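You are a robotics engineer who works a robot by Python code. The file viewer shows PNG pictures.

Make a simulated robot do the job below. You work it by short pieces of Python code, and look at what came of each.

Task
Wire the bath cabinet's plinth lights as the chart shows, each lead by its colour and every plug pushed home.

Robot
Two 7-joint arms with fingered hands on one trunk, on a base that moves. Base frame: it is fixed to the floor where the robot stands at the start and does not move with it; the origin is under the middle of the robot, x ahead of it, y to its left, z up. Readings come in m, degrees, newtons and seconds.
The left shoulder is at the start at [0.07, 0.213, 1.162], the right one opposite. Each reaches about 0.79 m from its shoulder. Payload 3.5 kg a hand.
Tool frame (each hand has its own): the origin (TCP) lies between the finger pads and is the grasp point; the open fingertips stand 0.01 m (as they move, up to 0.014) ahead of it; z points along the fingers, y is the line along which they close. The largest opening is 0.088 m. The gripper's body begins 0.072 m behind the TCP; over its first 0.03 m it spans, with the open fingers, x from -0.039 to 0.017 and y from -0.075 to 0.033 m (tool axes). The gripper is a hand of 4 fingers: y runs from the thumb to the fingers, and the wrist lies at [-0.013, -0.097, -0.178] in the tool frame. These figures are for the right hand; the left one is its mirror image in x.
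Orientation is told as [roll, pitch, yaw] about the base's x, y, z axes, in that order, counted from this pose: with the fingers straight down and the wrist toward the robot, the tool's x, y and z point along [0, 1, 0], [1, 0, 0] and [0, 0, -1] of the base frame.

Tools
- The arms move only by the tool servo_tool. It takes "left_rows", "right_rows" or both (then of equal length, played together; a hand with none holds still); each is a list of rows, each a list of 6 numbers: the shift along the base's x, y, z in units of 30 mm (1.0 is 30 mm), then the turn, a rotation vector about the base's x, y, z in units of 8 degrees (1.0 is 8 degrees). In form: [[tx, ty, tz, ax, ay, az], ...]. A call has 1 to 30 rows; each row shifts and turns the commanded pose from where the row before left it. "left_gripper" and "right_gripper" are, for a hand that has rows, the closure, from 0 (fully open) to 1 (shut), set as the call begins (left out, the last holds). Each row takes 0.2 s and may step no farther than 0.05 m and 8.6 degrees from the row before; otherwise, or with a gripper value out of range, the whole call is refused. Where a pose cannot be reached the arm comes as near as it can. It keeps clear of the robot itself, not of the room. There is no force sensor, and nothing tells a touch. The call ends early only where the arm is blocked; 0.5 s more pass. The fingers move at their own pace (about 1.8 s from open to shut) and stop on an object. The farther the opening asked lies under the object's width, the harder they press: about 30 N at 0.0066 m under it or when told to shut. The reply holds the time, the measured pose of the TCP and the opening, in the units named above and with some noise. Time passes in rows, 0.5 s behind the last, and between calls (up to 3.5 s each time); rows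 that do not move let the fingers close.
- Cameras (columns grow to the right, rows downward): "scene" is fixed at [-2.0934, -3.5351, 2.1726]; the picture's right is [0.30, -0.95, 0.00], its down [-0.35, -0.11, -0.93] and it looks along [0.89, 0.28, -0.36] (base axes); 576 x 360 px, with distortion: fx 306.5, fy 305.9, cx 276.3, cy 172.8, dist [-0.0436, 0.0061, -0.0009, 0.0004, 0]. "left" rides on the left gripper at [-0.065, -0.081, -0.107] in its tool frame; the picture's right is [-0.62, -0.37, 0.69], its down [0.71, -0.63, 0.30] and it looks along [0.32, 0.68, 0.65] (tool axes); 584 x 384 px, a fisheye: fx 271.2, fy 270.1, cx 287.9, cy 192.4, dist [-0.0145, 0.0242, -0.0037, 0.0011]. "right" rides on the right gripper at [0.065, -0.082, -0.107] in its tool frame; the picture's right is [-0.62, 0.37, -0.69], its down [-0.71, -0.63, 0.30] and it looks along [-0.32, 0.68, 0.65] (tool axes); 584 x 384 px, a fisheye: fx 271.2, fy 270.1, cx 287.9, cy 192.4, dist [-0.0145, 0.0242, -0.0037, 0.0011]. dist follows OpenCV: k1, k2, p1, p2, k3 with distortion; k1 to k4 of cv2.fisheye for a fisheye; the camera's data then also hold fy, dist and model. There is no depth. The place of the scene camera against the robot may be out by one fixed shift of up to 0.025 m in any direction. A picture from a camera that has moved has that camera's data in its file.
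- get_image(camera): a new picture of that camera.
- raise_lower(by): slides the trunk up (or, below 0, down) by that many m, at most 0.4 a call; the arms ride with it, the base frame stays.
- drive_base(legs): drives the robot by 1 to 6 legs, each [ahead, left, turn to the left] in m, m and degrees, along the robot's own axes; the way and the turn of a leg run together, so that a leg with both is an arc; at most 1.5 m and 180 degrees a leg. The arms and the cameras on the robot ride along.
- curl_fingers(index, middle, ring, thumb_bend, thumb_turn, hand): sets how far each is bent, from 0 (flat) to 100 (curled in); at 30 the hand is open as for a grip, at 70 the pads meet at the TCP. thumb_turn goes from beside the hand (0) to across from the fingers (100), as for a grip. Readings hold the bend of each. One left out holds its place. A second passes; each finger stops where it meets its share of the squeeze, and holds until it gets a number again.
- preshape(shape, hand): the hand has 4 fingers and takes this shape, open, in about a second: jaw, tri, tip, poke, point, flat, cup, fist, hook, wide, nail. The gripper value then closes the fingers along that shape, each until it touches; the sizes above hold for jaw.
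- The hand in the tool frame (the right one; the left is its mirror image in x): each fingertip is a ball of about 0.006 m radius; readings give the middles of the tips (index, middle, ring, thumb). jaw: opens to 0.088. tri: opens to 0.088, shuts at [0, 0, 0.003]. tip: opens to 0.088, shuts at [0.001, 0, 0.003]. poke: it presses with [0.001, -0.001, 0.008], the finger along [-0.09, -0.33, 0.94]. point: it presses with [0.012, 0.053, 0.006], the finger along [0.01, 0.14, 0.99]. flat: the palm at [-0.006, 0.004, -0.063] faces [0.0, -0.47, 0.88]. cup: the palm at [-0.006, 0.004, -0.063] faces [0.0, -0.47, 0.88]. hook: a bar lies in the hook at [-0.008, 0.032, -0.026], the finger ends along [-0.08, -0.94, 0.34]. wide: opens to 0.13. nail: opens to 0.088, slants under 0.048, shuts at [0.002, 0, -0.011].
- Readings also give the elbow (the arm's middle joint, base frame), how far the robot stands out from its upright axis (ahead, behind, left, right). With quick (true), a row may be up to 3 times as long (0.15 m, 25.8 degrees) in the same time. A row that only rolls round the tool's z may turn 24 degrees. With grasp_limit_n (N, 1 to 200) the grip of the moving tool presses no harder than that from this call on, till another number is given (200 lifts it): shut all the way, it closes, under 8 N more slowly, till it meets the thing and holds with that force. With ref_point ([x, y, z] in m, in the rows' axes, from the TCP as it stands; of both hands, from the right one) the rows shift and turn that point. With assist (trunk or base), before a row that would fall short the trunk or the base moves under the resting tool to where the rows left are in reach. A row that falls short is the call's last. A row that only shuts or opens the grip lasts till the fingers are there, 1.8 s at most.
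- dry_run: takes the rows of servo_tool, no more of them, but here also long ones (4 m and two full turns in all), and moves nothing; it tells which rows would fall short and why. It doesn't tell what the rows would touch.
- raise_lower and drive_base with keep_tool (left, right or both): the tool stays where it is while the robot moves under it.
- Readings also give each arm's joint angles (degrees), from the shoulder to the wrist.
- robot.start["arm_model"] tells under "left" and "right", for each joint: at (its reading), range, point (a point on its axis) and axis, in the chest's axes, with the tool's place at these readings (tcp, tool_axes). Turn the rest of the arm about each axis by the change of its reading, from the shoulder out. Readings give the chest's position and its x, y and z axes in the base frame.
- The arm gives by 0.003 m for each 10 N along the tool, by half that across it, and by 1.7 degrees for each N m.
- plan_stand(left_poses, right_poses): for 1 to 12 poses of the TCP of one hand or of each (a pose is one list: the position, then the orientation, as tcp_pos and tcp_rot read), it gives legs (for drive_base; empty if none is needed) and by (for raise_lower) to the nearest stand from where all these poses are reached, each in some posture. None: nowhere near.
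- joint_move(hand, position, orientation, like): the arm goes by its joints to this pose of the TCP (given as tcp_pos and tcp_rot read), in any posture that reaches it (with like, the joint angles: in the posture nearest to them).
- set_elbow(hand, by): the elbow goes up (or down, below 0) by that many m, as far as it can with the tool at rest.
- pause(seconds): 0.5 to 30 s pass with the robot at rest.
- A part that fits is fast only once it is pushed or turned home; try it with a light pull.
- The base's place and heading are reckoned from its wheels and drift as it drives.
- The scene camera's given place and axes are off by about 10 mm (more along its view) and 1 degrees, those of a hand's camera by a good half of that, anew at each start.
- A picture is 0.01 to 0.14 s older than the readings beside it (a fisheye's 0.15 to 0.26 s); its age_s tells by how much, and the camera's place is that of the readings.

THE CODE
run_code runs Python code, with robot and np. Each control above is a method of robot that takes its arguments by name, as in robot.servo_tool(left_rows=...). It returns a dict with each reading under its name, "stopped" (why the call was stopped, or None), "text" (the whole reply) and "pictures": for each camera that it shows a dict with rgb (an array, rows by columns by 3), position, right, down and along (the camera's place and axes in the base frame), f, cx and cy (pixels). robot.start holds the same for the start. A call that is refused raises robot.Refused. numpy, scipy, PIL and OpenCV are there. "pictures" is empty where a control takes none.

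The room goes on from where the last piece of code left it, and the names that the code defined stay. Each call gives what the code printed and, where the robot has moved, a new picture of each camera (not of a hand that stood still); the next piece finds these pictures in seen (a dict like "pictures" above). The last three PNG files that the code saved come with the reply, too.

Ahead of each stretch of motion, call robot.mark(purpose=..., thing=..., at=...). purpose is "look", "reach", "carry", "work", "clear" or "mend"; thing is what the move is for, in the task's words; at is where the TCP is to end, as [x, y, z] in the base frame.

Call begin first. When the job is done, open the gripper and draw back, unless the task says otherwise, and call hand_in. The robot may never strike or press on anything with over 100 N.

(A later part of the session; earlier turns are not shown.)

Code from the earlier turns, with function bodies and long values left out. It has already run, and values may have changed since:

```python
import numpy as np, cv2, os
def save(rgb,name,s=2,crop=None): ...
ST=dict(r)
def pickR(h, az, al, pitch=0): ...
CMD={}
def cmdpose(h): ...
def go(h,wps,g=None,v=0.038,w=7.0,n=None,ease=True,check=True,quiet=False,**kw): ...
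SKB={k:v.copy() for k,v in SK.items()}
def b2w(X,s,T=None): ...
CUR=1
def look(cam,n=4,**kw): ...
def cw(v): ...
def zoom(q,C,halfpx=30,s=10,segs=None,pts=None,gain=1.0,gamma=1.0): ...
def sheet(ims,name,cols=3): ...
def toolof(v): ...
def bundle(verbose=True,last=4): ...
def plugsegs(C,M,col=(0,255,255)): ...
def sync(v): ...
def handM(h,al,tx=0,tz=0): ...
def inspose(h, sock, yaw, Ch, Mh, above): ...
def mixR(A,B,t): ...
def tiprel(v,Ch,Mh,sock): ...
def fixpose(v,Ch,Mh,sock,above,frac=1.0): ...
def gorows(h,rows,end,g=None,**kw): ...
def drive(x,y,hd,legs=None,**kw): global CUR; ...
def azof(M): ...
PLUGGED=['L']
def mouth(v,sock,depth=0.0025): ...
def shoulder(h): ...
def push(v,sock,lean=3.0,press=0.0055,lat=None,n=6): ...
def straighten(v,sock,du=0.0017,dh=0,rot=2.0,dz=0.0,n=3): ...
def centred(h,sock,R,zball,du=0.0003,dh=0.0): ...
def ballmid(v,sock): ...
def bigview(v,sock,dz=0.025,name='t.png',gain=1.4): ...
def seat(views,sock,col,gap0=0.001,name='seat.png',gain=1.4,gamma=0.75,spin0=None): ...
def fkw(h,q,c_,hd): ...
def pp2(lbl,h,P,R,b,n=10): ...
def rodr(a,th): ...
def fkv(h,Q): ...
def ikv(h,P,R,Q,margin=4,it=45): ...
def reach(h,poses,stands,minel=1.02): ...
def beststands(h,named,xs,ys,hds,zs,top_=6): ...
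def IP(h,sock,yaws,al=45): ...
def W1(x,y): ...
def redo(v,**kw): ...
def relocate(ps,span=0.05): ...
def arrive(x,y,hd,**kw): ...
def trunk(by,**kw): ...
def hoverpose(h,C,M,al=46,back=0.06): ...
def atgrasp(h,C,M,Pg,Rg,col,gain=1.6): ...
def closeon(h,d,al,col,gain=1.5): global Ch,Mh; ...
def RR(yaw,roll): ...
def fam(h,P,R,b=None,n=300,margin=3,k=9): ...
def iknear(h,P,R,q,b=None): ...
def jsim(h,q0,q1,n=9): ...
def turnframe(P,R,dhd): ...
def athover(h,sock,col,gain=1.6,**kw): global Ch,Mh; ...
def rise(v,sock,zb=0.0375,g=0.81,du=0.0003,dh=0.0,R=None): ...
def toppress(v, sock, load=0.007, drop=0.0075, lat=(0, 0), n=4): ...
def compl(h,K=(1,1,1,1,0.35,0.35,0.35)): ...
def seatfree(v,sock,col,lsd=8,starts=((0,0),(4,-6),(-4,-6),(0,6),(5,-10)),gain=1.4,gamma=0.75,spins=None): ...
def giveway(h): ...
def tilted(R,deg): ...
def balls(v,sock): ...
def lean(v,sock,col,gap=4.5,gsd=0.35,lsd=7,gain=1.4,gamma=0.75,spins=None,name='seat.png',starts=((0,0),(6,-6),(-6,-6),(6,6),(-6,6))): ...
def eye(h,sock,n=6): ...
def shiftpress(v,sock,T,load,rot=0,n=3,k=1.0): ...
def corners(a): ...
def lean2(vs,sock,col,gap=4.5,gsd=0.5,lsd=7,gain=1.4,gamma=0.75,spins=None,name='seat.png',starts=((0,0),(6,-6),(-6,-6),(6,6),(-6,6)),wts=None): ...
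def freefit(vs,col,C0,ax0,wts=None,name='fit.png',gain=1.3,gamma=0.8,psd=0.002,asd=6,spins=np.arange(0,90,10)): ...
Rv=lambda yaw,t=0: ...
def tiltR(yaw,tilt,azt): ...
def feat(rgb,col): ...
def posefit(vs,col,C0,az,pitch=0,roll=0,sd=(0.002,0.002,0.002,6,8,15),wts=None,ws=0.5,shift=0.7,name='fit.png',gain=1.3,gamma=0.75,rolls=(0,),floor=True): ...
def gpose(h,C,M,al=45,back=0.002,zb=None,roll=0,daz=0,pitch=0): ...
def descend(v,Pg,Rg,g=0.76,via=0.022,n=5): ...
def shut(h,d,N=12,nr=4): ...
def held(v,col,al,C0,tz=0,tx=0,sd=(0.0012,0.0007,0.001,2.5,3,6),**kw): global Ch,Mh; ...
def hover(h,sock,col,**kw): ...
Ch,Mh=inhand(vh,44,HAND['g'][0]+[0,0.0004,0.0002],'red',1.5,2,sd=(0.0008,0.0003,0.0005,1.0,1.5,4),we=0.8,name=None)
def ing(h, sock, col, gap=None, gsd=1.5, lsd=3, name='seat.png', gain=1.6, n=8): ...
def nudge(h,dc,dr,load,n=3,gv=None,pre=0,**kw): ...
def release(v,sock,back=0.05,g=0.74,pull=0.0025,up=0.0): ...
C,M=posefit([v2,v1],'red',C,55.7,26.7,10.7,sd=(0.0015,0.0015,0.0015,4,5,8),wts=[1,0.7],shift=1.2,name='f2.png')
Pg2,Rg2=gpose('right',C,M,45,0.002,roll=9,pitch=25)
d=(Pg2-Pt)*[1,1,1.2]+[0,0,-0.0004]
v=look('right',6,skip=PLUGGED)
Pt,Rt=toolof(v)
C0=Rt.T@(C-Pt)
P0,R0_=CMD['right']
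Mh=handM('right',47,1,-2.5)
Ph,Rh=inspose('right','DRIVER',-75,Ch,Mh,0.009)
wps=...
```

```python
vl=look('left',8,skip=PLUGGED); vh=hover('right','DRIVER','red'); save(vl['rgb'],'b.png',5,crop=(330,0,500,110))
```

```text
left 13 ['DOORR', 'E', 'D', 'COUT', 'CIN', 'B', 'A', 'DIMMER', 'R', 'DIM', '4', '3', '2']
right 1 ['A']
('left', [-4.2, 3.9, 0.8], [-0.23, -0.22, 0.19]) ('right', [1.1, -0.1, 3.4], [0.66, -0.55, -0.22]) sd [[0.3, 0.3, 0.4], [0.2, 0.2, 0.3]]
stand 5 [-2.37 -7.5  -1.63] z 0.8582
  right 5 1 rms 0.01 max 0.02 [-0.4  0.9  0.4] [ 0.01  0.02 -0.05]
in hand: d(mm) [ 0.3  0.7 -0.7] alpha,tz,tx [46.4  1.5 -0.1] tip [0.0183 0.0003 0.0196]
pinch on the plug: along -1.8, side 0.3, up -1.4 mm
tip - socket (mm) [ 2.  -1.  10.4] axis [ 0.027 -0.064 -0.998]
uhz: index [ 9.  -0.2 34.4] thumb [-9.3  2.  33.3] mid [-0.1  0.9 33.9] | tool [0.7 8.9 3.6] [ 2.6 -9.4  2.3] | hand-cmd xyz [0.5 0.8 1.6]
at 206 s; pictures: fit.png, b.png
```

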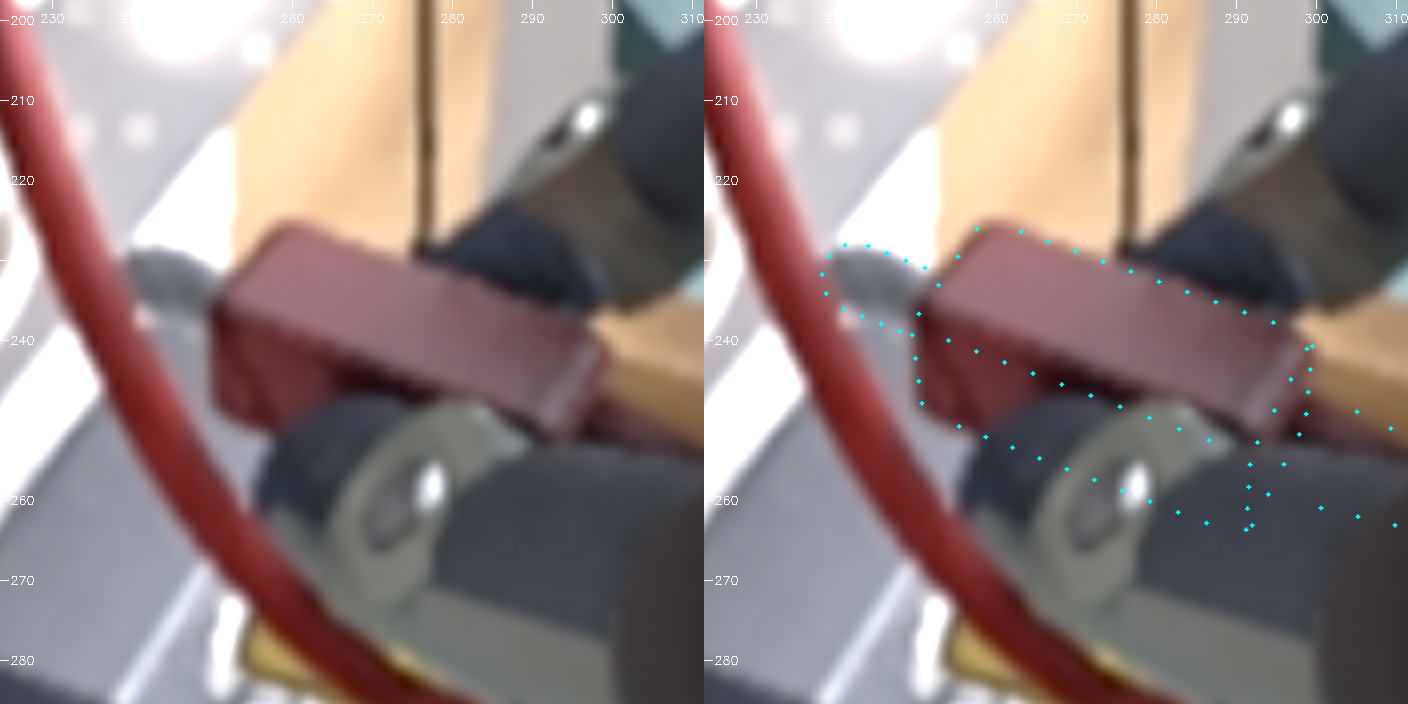

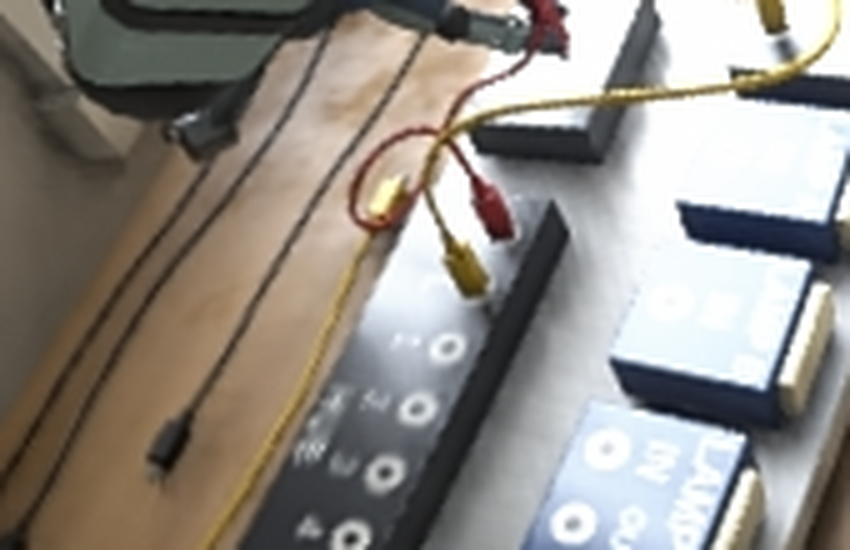

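```python
def rings(socks):
    t=np.linspace(0,2*np.pi,25); sg=[]
    for k in socks:
        S=b2w(SKB[k],CUR)
        for rad in(0.0032,0.0093):
            p_=[S+rad*np.array([np.cos(a),np.sin(a),0]) for a in t]; sg+=[(p_[i],p_[i+1],(255,0,0)) for i in range(24)]
    return sg
def showring(v,sock,others=(),hp=30,gain=1.0,dz=0.006):
    q=cw(v); S=b2w(SKB[sock],CUR); Pt,Rt=toolof(v); s=600//(2*hp)
    sheet([zoom(q,S+[0,0,dz],hp,s,gain=gain,gamma=0.9),zoom(q,S+[0,0,dz],hp,s,gain=gain,gamma=0.9,segs=rings([sock,*others])+plugsegs(Pt+Rt@Ch,Rt@Mh))],'t.png')
showring(vh,'DRIVER',['DOORL'],gain=1.2)
```

```text
at 206 s; pictures: t.png
```

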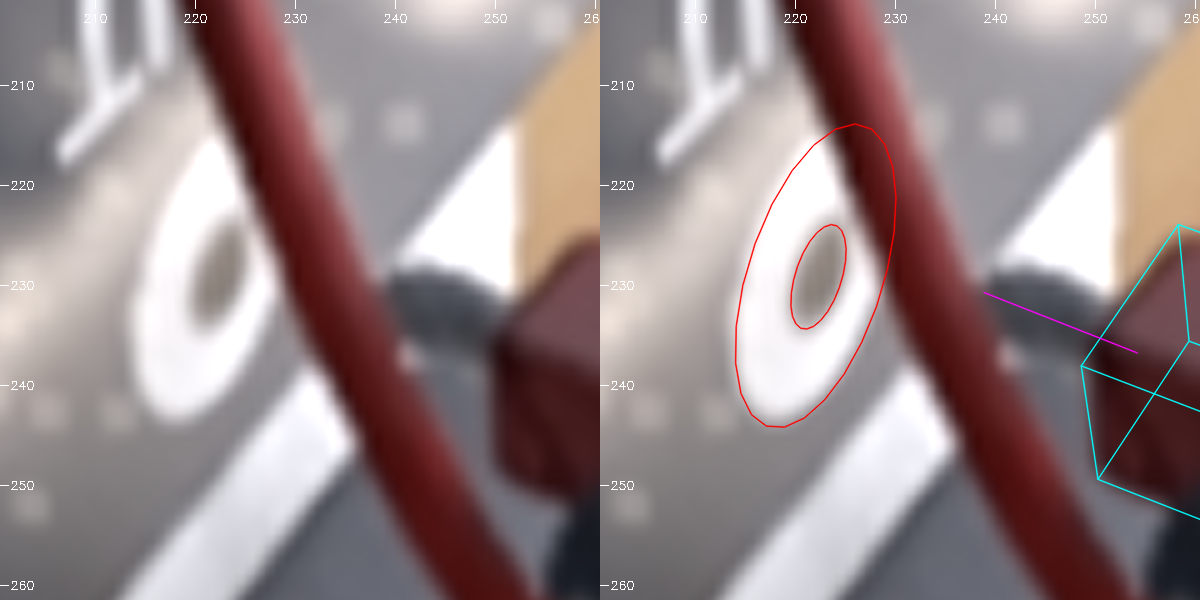

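```python
def enter(vh,sock,depth=0.0055,keep=0.5):
    h=vh['cam']; off=(CMD[h][0]-toolof(vh)[0])*keep; sync(vh)
    P1,R1_=fixpose(vh,Ch,Mh,sock,0.003); P2,_=fixpose(vh,Ch,Mh,sock,-depth); off[2]=0
    robot.mark(purpose='work',thing='push plug home in socket '+sock,at=list(map(float,P2-[0,0,0.0045])))
    return go(h,[(P1+off,R1_),(P2+off,R1_)],n=5)
enter(vh,'DRIVER')
```

```text
right 5 rows; stopped None pos [ 0.7632 -0.5842  0.8797] err mm [-2.  -0.2  0.2] rot err [-0.3 -0.5 -0.1] w 0.0069 q [101.0, 20.3, -33.3, 62.6, 38.7, -71.3, 34.7] chest z 1.1446
at 207 s; pictures: scene, right
```

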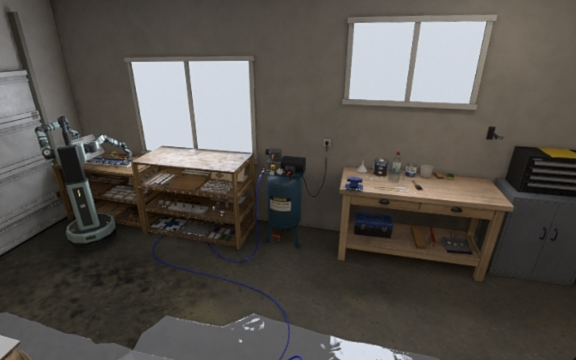

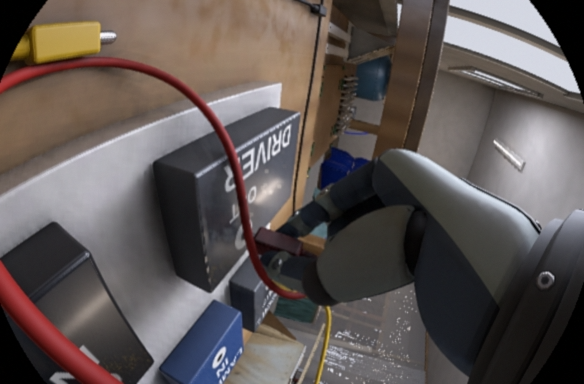

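```python
v=ing('right','DRIVER','red'); showring(v,'DRIVER',gain=1.2)
```

```text
right 1 ['A']
uhz: index [10.7 -4.6 18.9] thumb [-8.  -4.9 21.2] mid [ 1.3 -4.7 20. ] | tool [0.7 8.9 3.6] [-0.9 -9.9  2.4] | hand-cmd xyz [-2.1 -1.7  0.9]
tip - socket (mm) [-2.2 -2.3 -4.6] axis [ 0.009 -0.005 -1.   ]
GAP 5.4 lean across (toward index) 0.1 along ray -7.7 spin 6 | hand offset across/along mm -0.1 3.2
at 207 s; pictures: seat.png, t.png
```

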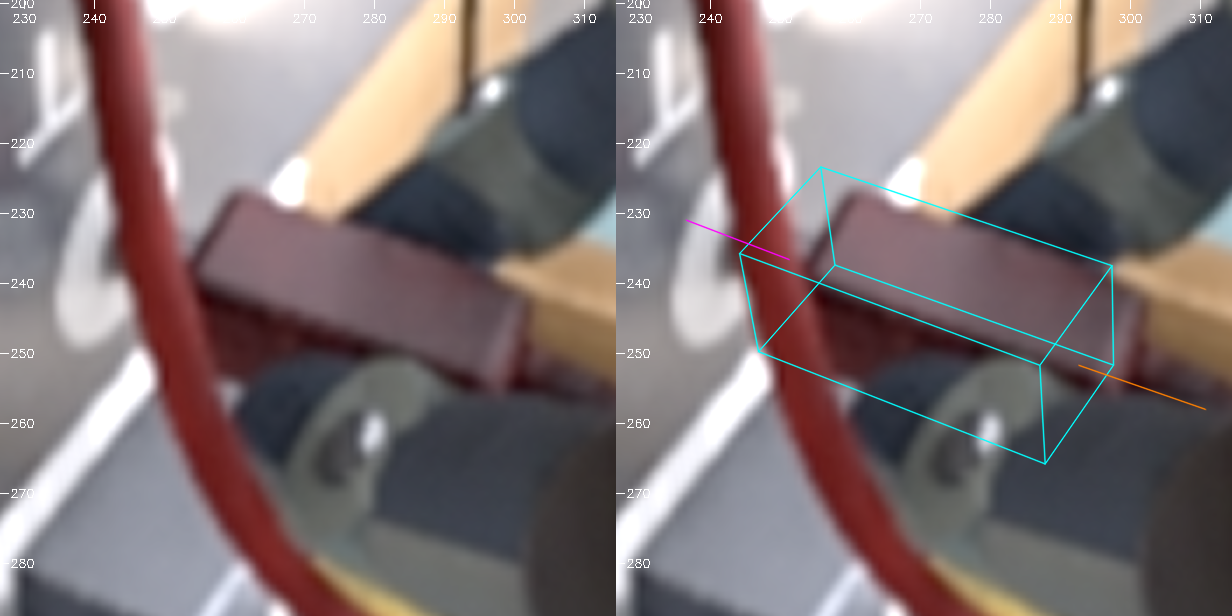

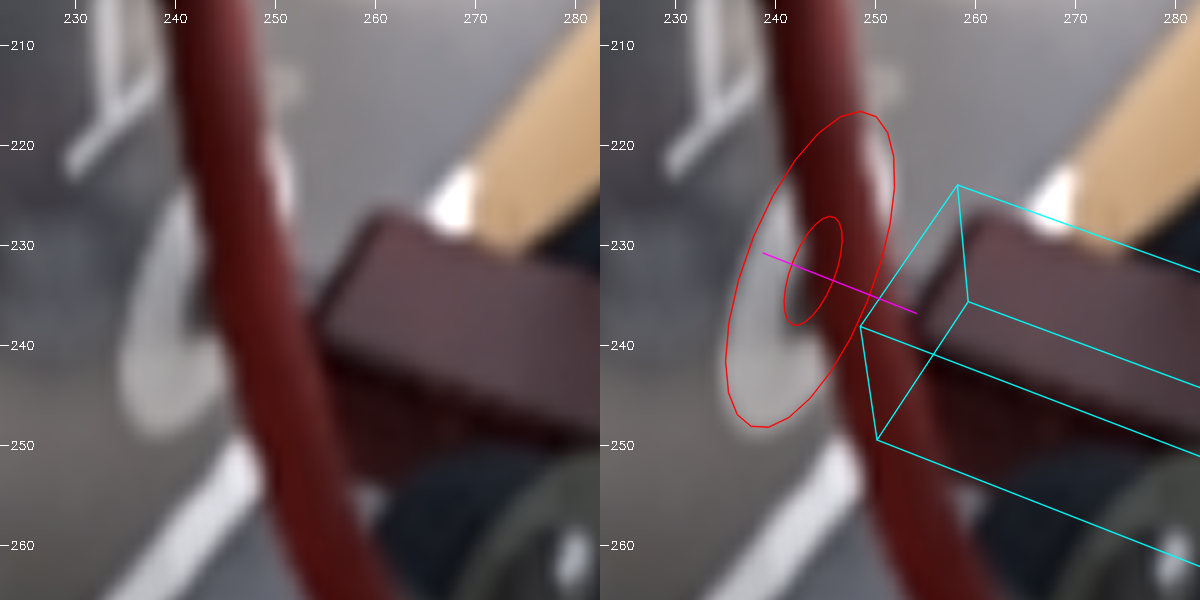

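```python
nudge('right',0.0,-3.0,0.0,n=2)
```

```text
right 2 rows; stopped None pos [ 0.7661 -0.5821  0.8796] err [-1.1 -0.3  0.1] w 0.0069 q [100.4, 20.2, -33.6, 61.4, 38.5, -72.3, 34.7] chest z 1.1445
at 208 s; pictures: scene
```

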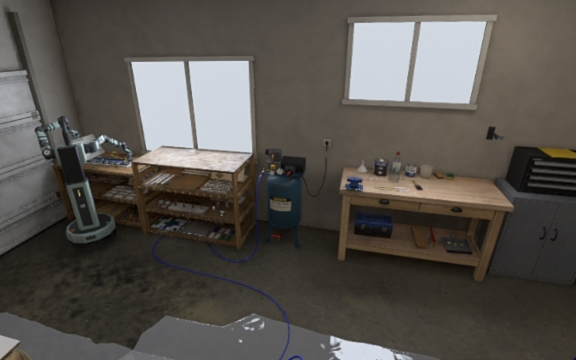

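```python
v=ing('right','DRIVER','red',gap=6.5); showring(v,'DRIVER',gain=1.2)
```

```text
right 1 ['A']
uhz: index [ 9.6 -1.3 17.7] thumb [-9.2 -1.7 20. ] mid [ 0.2 -1.5 18.9] | tool [0.7 8.9 3.6] [-0.9 -9.9  2.4] | hand-cmd xyz [-1.3 -1.9 -0.3]
tip - socket (mm) [ 0.6 -0.5 -5.8] axis [ 0.008 -0.008 -1.   ]
GAP 5.9 lean across (toward index) 0.7 along ray 1.0 spin 14 | hand offset across/along mm 0.8 -0.1
at 208 s; pictures: seat.png, t.png
```

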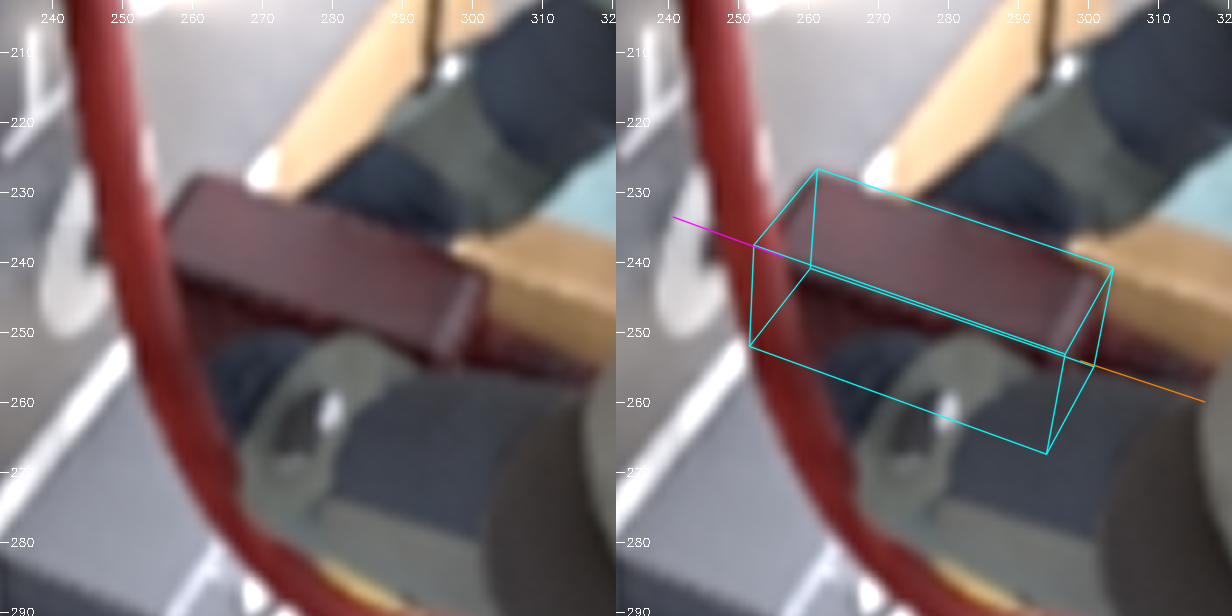

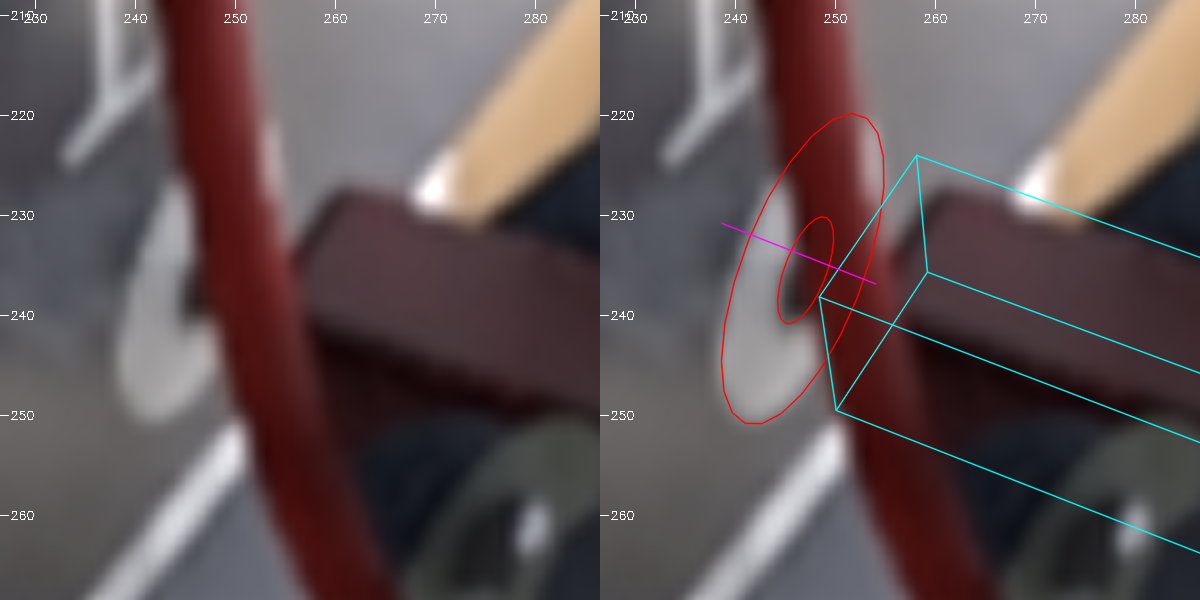

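```python
print(np.round(giveway('right'),2)); nudge('right',-0.8,0.0,6.0,n=4,pre=1,g=1.0,grasp_limit_n=22); print(ST['right_fingertips'])
```

```text
[ 0.58 -0.05  1.  ]
right 5 rows; stopped None pos [ 0.764  -0.5818  0.8772] err [-0.8 -0.7  3.7] w 0.0055 q [100.2, 20.2, -33.0, 61.8, 38.7, -71.6, 35.1] chest z 1.1445
[[0.0007, 0.0089, 0.0036], [-0.0074, -0.0018, -0.0489], [-0.0216, -0.0041, -0.0552], [-0.0007, -0.0084, 0.0015]]
at 209 s; pictures: scene, right
```

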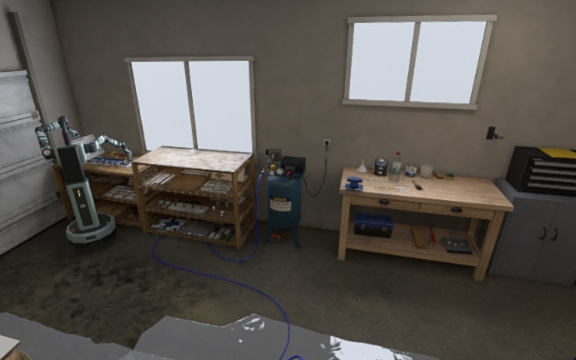

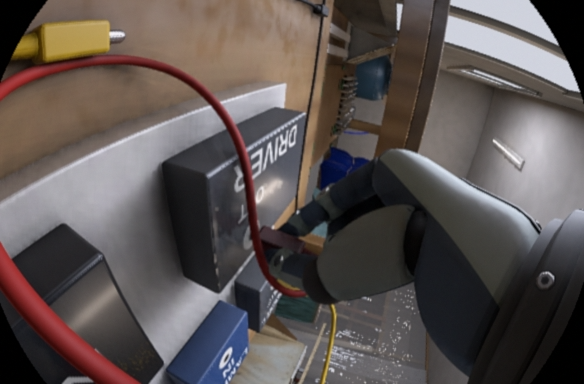

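```python
v=ing('right','DRIVER','red',gap=3.5,gsd=2.5); showring(v,'DRIVER',gain=1.2)
```

```text
right 1 ['A']
uhz: index [ 8.6 -2.7 15.5] thumb [-8.7 -2.3 18.3] mid [-0.1 -2.5 16.9] | tool [0.7 8.9 3.6] [-0.7 -8.4  1.5] | hand-cmd xyz [-0.5 -1.9  3.5]
tip - socket (mm) [-0.9  0.1 -8. ] axis [ 0.011 -0.011 -1.   ]
GAP 5.5 lean across (toward index) -2.6 along ray -9.5 spin 8 | hand offset across/along mm -0.7 0.5
at 209 s; pictures: seat.png, t.png
```

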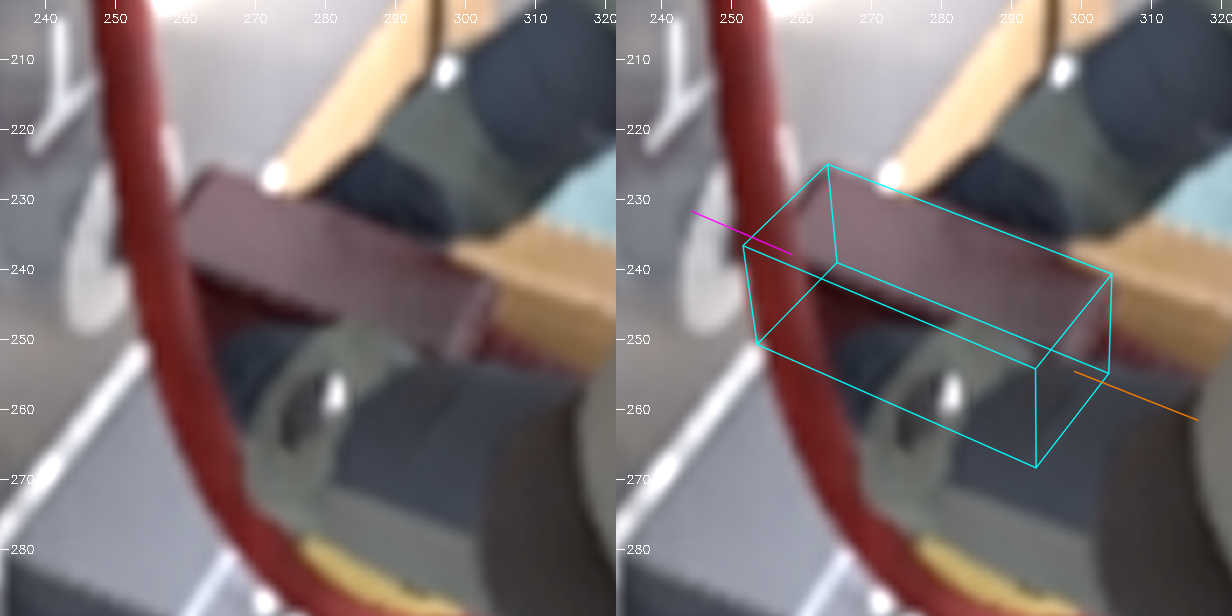

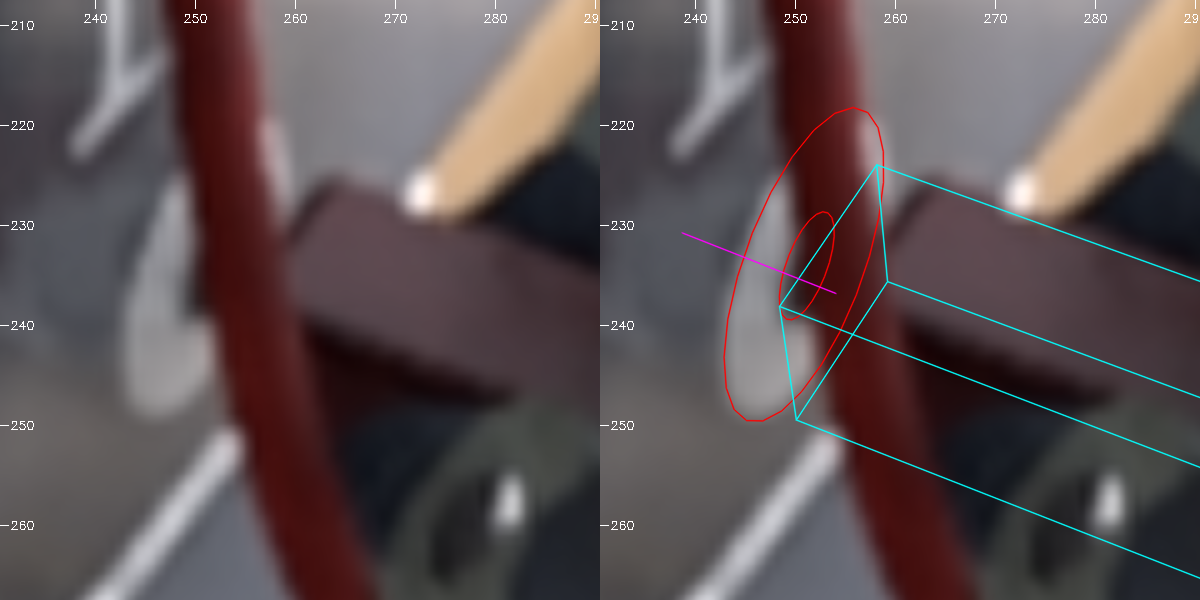

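```python
nudge('right',1.3,-1.0,3.0,n=3); print(ST['right_fingertips'])
```

```text
right 3 rows; stopped None pos [ 0.7647 -0.5821  0.8741] err [-0.9 -1.   3.6] w 0.0055 q [99.7, 20.4, -32.7, 61.3, 38.6, -71.6, 35.3] chest z 1.1446
[[0.0007, 0.0089, 0.0036], [-0.0074, -0.0018, -0.0489], [-0.0216, -0.0041, -0.0552], [-0.0007, -0.0084, 0.0015]]
at 210 s; pictures: scene
```

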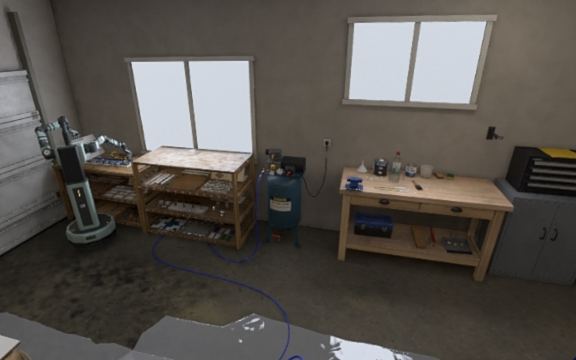

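```python
v=ing('right','DRIVER','black',gap=3.5,gsd=2.5,lsd=1.5); showring(v,'DRIVER',gain=1.2)
```

```text
right 0 []
uhz: index [ 9.3 -1.9 12. ] thumb [-7.9 -1.5 14.7] mid [ 0.7 -1.7 13.4] | tool [0.7 8.9 3.6] [-0.7 -8.4  1.5] | hand-cmd xyz [-0.3 -2.4  2.9]
tip - socket (mm) [  0.1  -0.4 -11.6] axis [ 0.011 -0.008 -1.   ]
GAP 0.2 lean across (toward index) 6.4 along ray -0.6 spin -0 | hand offset across/along mm 0.3 0.2
at 210 s; pictures: seat.png, t.png
```

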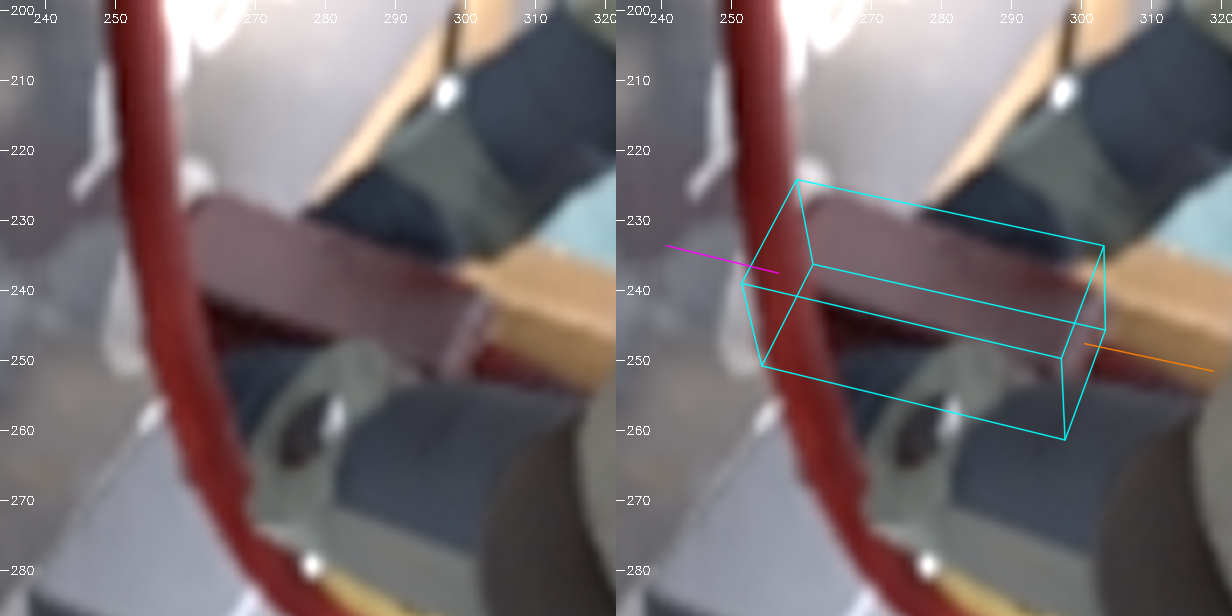

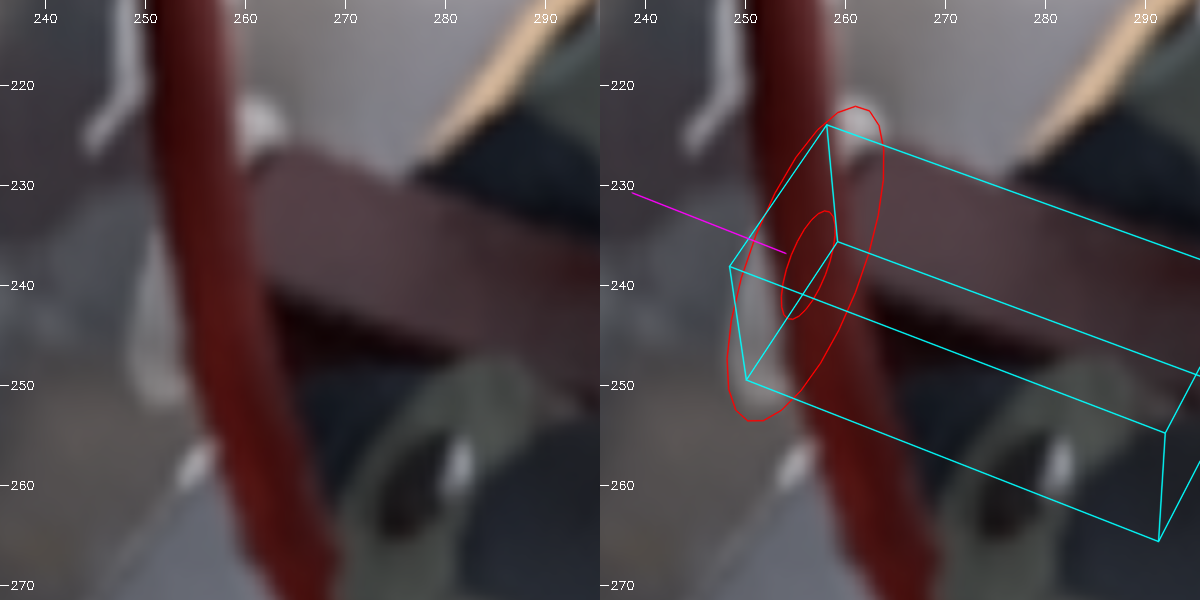

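```python
nudge('right',0.0,-0.3,3.8,n=3); print(ST['right_fingertips'])
```

```text
right 3 rows; stopped None pos [ 0.7648 -0.5802  0.872 ] err [0.1 0.6 5.3] w 0.0056 q [99.2, 20.5, -32.6, 60.8, 38.6, -71.7, 35.6] chest z 1.1434
[[0.0009, 0.0104, 0.0039], [-0.0068, -0.0008, -0.0483], [-0.0216, -0.0041, -0.0552], [-0.0006, -0.0077, 0.0012]]
at 211 s; pictures: scene
```

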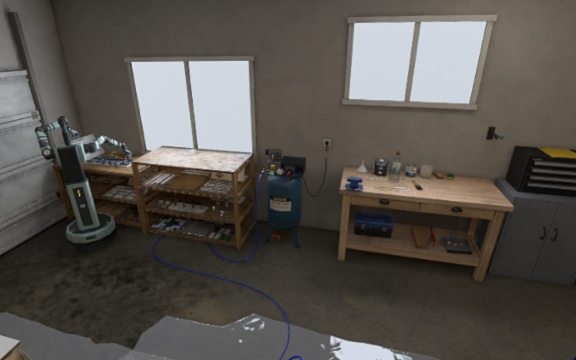

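```python
v=eye('right','DRIVER'); tiprel(v,Ch,Mh,'DRIVER'); showring(v,'DRIVER',gain=1.5,dz=0.01)
```

```text
right 0 []
uhz: index [ 8.2 -1.5 10.2] thumb [-9.9 -0.8 13.4] mid [-0.8 -1.1 11.8] | tool [ 0.9 10.4  3.9] [-0.6 -7.7  1.2] | hand-cmd xyz [ 0.3 -0.1  5.3]
tip - socket (mm) [ -0.1   2.2 -13. ] axis [ 0.014 -0.011 -1.   ]
at 211 s; pictures: t.png
```

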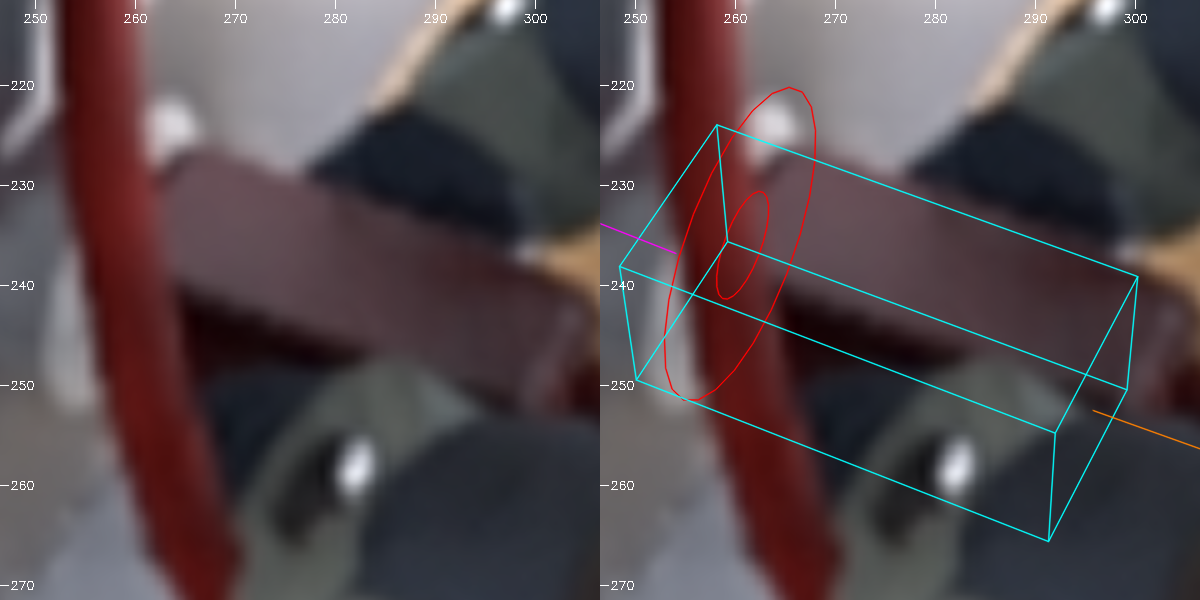

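```python
release(v,'DRIVER',back=0.045,g=0.76,up=0.012)
```

```text
right 2 rows; stopped None pos [ 0.7634 -0.5818  0.8739] err mm [-1.7 -0.9 -0.6] rot err [-0.3 -0.5 -0. ] w 0.0056 q [100.2, 20.3, -32.6, 62.0, 38.7, -71.3, 35.3] chest z 1.1437
right 6 rows; stopped None pos [ 0.7948 -0.574   0.9157] err [-0.4 -0.2 -0.9] w 0.0237 q [98.5, 20.1, -41.1, 51.6, 34.8, -82.4, 31.8] chest z 1.1439
at 214 s; pictures: scene, right
```

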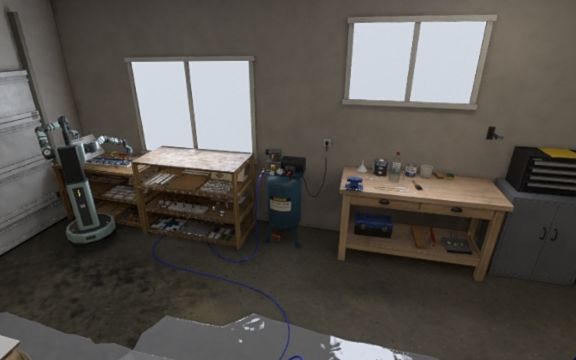

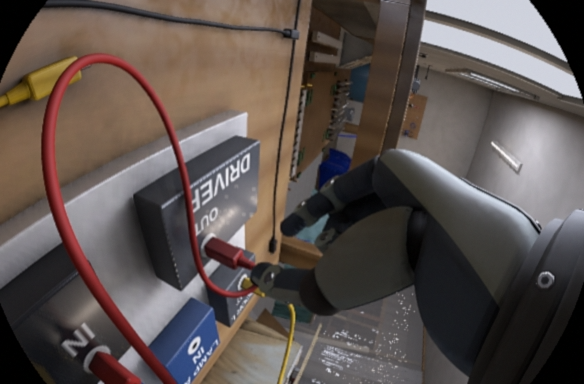

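```python
v=look('right',6,skip=PLUGGED); vl=look('left',8,skip=PLUGGED); bundle(last=2)
g1,i1=seat([v],'DRIVER','red',name=None,gain=1.8); g2,i2=seat([v],'DOORL','yellow',name=None); sheet(i1+i2,'seat.png',2)
save(vl['rgb'],'b.png',2.2); save(np.clip(v['rgb']*1.3,0,255),'a.png',2)
```

```text
right 1 ['A']
left 13 ['DOORR', 'E', 'D', 'COUT', 'CIN', 'B', 'DIMMER', 'R', 'DIM', '4', '3', '2', '1']
('left', [-4.2, 4.0, 0.9], [-0.23, -0.22, 0.19]) ('right', [1.2, -0.2, 3.6], [0.66, -0.55, -0.22]) sd [[0.3, 0.3, 0.4], [0.2, 0.2, 0.2]]
stand 5 [-2.47 -7.38 -1.63] z 0.8582
  right 5 1 rms 0.02 max 0.02 [ 0.4 -0.1 -1.6] [ 0.02 -0.07  0.01]
  left 5 13 rms 0.06 max 0.21 [ 0.8 -0.3  0.1] [-0.   -0.04 -0.04]
DRIVER gap mm 0.6 lean -1.1 1.4 spin -4
DOORL gap mm 0.2 lean -0.4 -0.2 spin 48
at 214 s; pictures: seat.png, b.png, a.png
```

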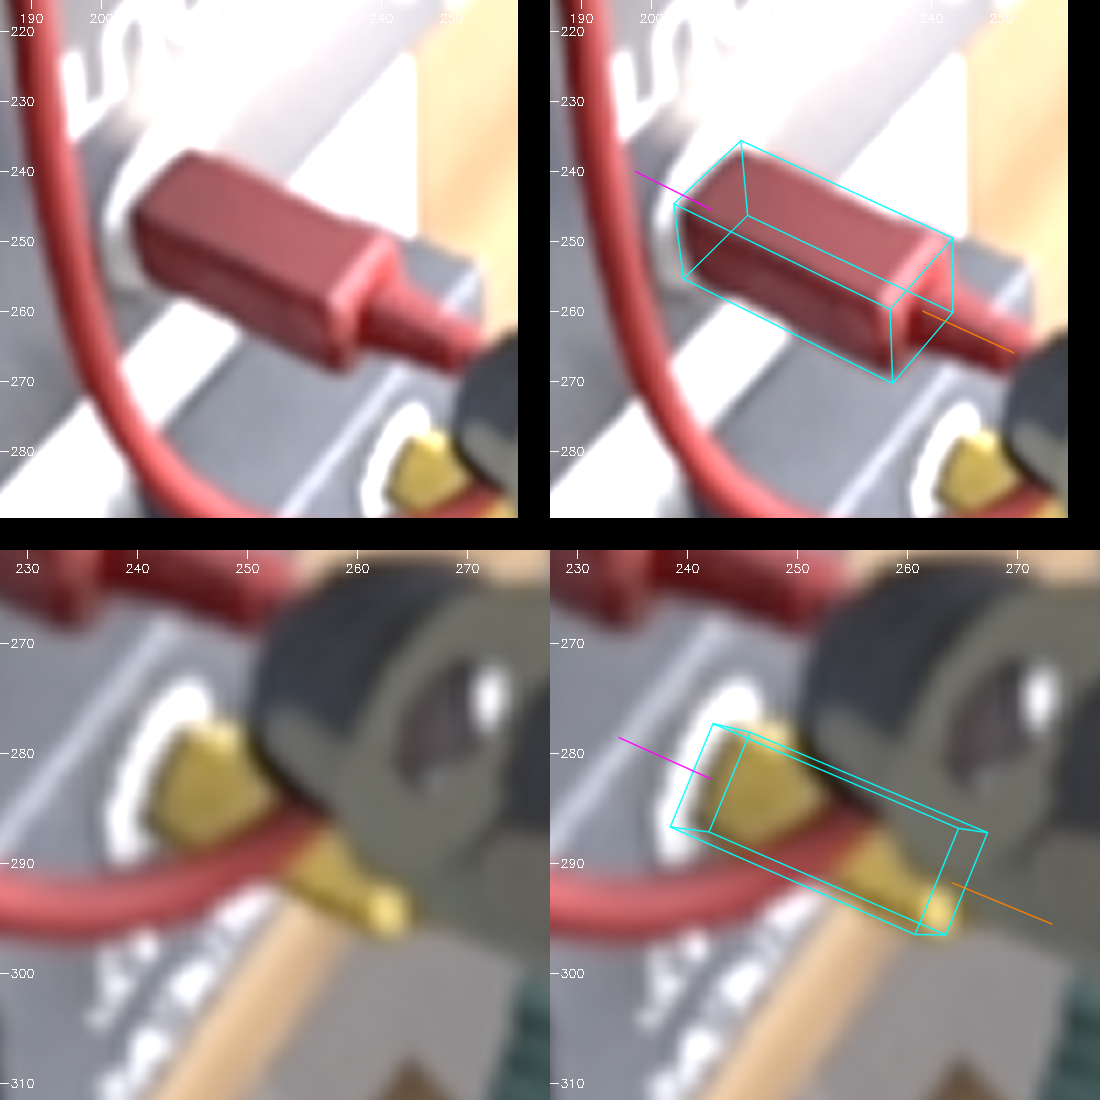

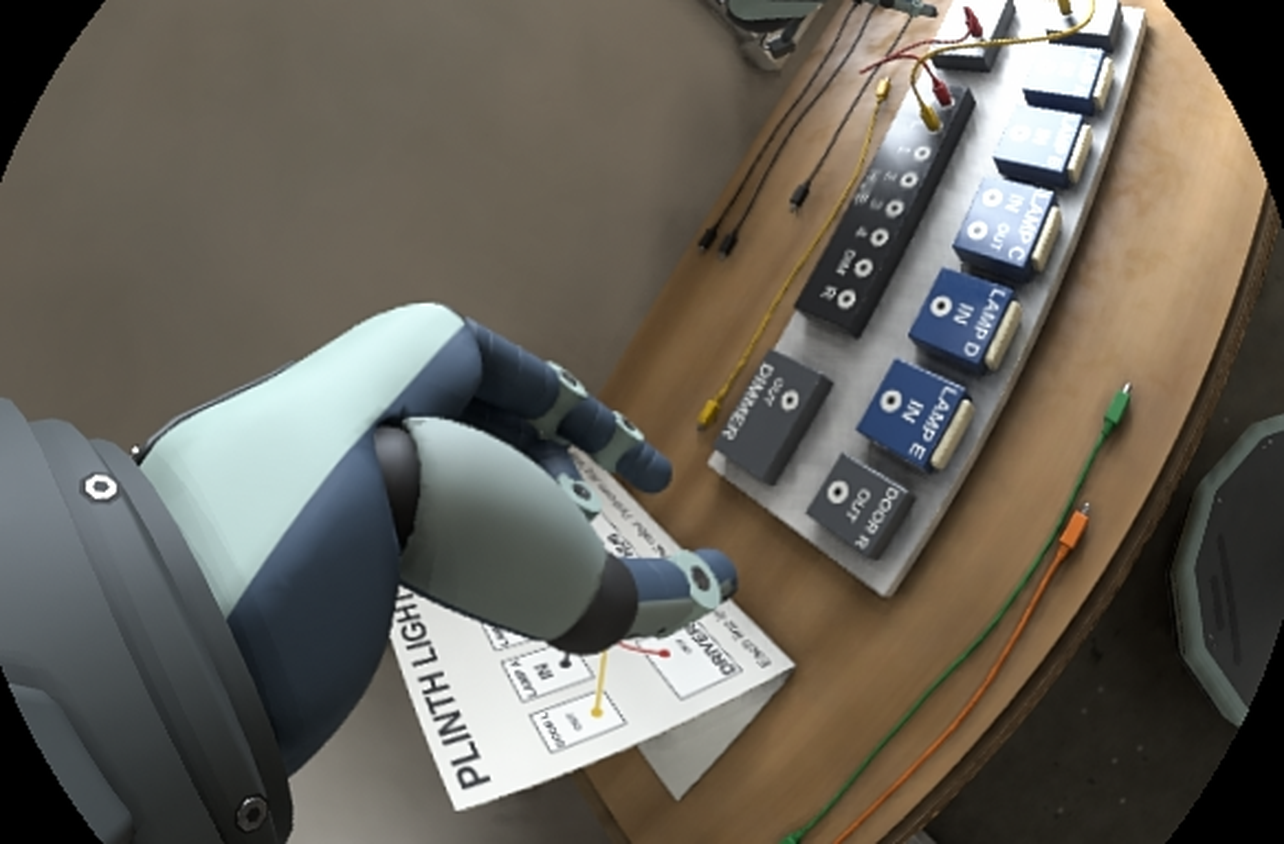

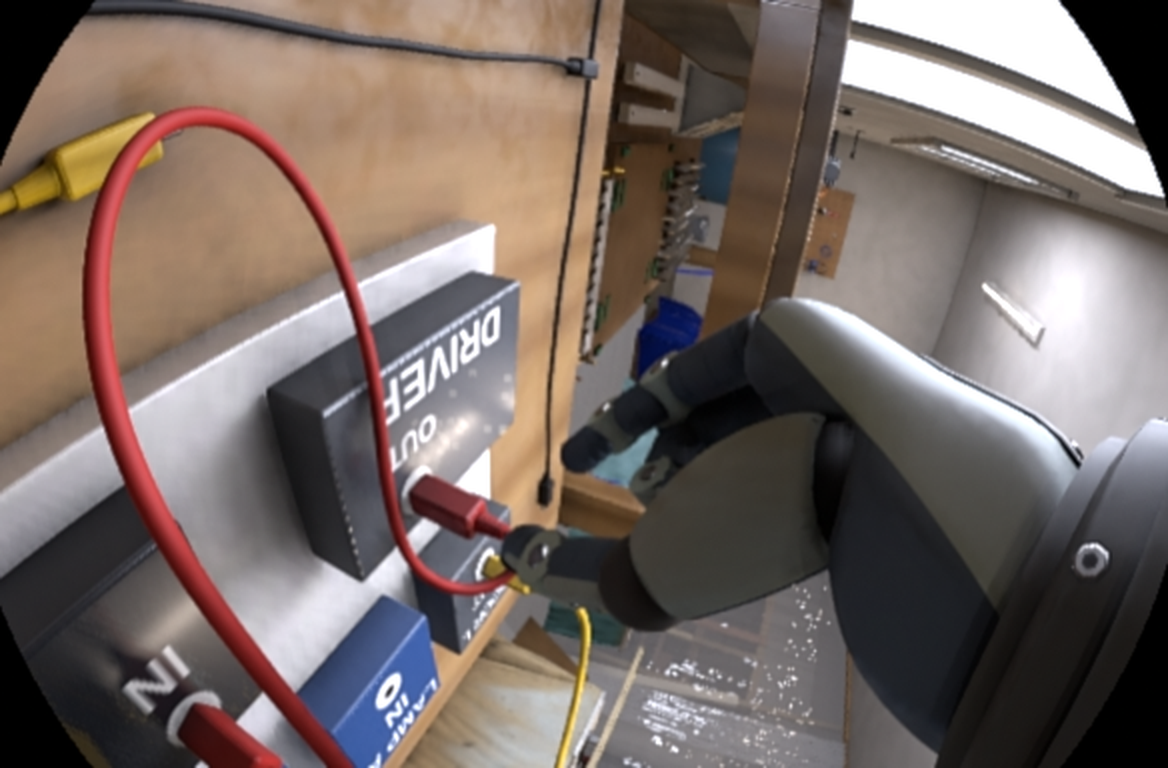

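```python
PK=lambda x,y,azs,al=45:[(np.array([x,y,0.821]),pickR('right',az,al)) for az in azs]
for b in ([0.141,-0.405,45,1.144],[0.141,-0.405,60,1.10],[0.141,-0.405,60,1.144],[0.141,-0.33,60,1.12],[0.141,-0.33,70,1.12]):
    print(b)
    print('  picks',np.round(reach('right',PK(0.912,-0.335,[90])+PK(0.967,-0.245,[90])+PK(1.008,-0.245,[90])+PK(0.95,-0.40,[-20,0,20])+PK(0.95,-0.28,[-20,0,20]),[b],minel=1.0)[0][0]).astype(int).tolist())
    for s in ('A','B','CIN','D'): print('  ',s,np.round(reach('right',IP('right',s,(-60,-30,0,30,60,90,120)),[b],minel=1.05)[0][0]).astype(int).tolist(),end='')
    print()
    for s in ('1','2','3','4'): print('  ',s,np.round(reach('right',IP('right',s,(-90,-60,-30,0,30,60)),[b],minel=1.05)[0][0]).astype(int).tolist(),end='')
    print()
```

```text
[0.141, -0.405, 45, 1.144]
  picks [49, 13, -1, -1, 18, 34, -1, -1, 21]
   A [26, 28, 11, -1, -1, 12, 9]   B [20, 25, 19, -1, -1, 4, 9]   CIN [15, 17, 13, 12, -1, -1, 14]   D [6, -1, 4, 13, 16, 10, 18]
   1 [4, 23, 22, 21, 23, 15]   2 [-1, 20, 18, 17, 20, 18]   3 [-1, 16, 14, 14, 19, 21]   4 [-1, -1, 11, 11, 18, 25]
[0.141, -0.405, 60, 1.1]
  picks [50, 40, 16, 14, 21, 37, -1, 7, 27]
   A [33, 16, -1, -1, -1, 11, 14]   B [29, 22, 4, -1, -1, -1, 12]   CIN [24, 25, 13, -1, -1, -1, 9]   D [19, 18, 18, 12, -1, -1, 6]
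   1 [18, 34, 27, 27, 11, 5]   2 [14, 32, 26, 31, 14, 6]   3 [9, 30, 24, 29, 18, 8]   4 [4, 26, 22, 26, 22, 11]
[0.141, -0.405, 60, 1.144]
  picks [56, 32, -6, 4, 23, 39, -1, 11, 28]
   A [36, 21, 4, -1, -1, 11, 12]   B [33, 26, 9, -1, -1, 4, 7]   CIN [28, 27, 18, -1, -1, -1, 6]   D [21, 19, 18, 18, 4, -1, 10]
   1 [20, 37, 29, 30, 15, 10]   2 [15, 35, 28, 33, 18, 10]   3 [10, 33, 26, 30, 20, 12]   4 [4, 27, 24, 27, 24, 15]
[0.141, -0.33, 60, 1.12]
  picks [47, 39, 15, 16, 28, 48, 4, 19, 33]
   A [33, 17, -1, -1, 10, 10, 11]   B [33, 17, -1, -1, -1, 11, 11]   CIN [31, 23, 5, -1, -1, -1, 8]   D [24, 23, 20, -1, -1, -1, 7]
   1 [27, 40, 30, 22, 8, 9]   2 [24, 38, 30, 23, 9, 7]   3 [21, 35, 28, 27, 11, 6]   4 [17, 33, 27, 31, 14, 6]
[0.141, -0.33, 70, 1.12]
  picks [41, 40, 12, 27, 37, 46, 11, 25, 39]
   A [33, 16, 4, -1, 7, 4, 9]   B [31, 15, -1, -1, -1, 6, 14]   CIN [33, 18, -1, -1, -1, 4, 7]   D [34, 26, 13, -1, -1, -1, 7]
   1 [32, 52, 35, 19, 8, 10]   2 [29, 49, 36, 20, 7, 8]   3 [26, 46, 35, 22, 8, 6]   4 [23, 44, 32, 24, 9, 5]
at 214 s; pictures: none, as the robot has not moved
```

```python
robot.mark(purpose='reach',thing='first black lead, its left plug',at=[0.912,-0.335,0.821])
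P0,R0_=cmdpose('right'); R1_=pickR('right',75,42)
go('right',[(np.array([0.82,-0.585,0.97]),mixR(R0_,R1_,0.2)),(np.array([0.875,-0.585,1.02]),mixR(R0_,R1_,0.85))],w=7.8)
drive(0.141,-0.405,60,keep_tool='left'); trunk(-0.05); print(ST['right_joint angles'],ST['right_elbow'])
```

```text
right 13 rows; stopped None pos [ 0.8747 -0.5852  1.0186] err mm [-0.3 -0.2 -1.4] rot err [ 0.1 -0.2 -0.2] w 0.0237 q [170.1, 39.8, -56.9, 94.4, -13.2, -11.5, 17.6] chest z 1.1441
stopped None
left_tcp_pos [0.5161, -0.0948, 1.176]
left_tcp_rot [-0.3, 0.2, -13.2]
right_tcp_pos [0.8961, -0.39, 1.0184]
right_tcp_rot [30.4, 5.8, -7.9]
robot x, y, heading [0.1404, -0.4004, 59.9]
chest position [0.1449, -0.4009, 1.1441]
stopped None
left_tcp_pos [0.5148, -0.0959, 1.1266]
right_tcp_pos [0.8953, -0.3896, 0.967]
chest position [0.1422, -0.4024, 1.0965]
[170.2, 39.7, -56.9, 94.8, -13.1, -11.3, 17.5] [0.5641, -0.5096, 1.3041]
at 221 s; pictures: scene, right, left
```

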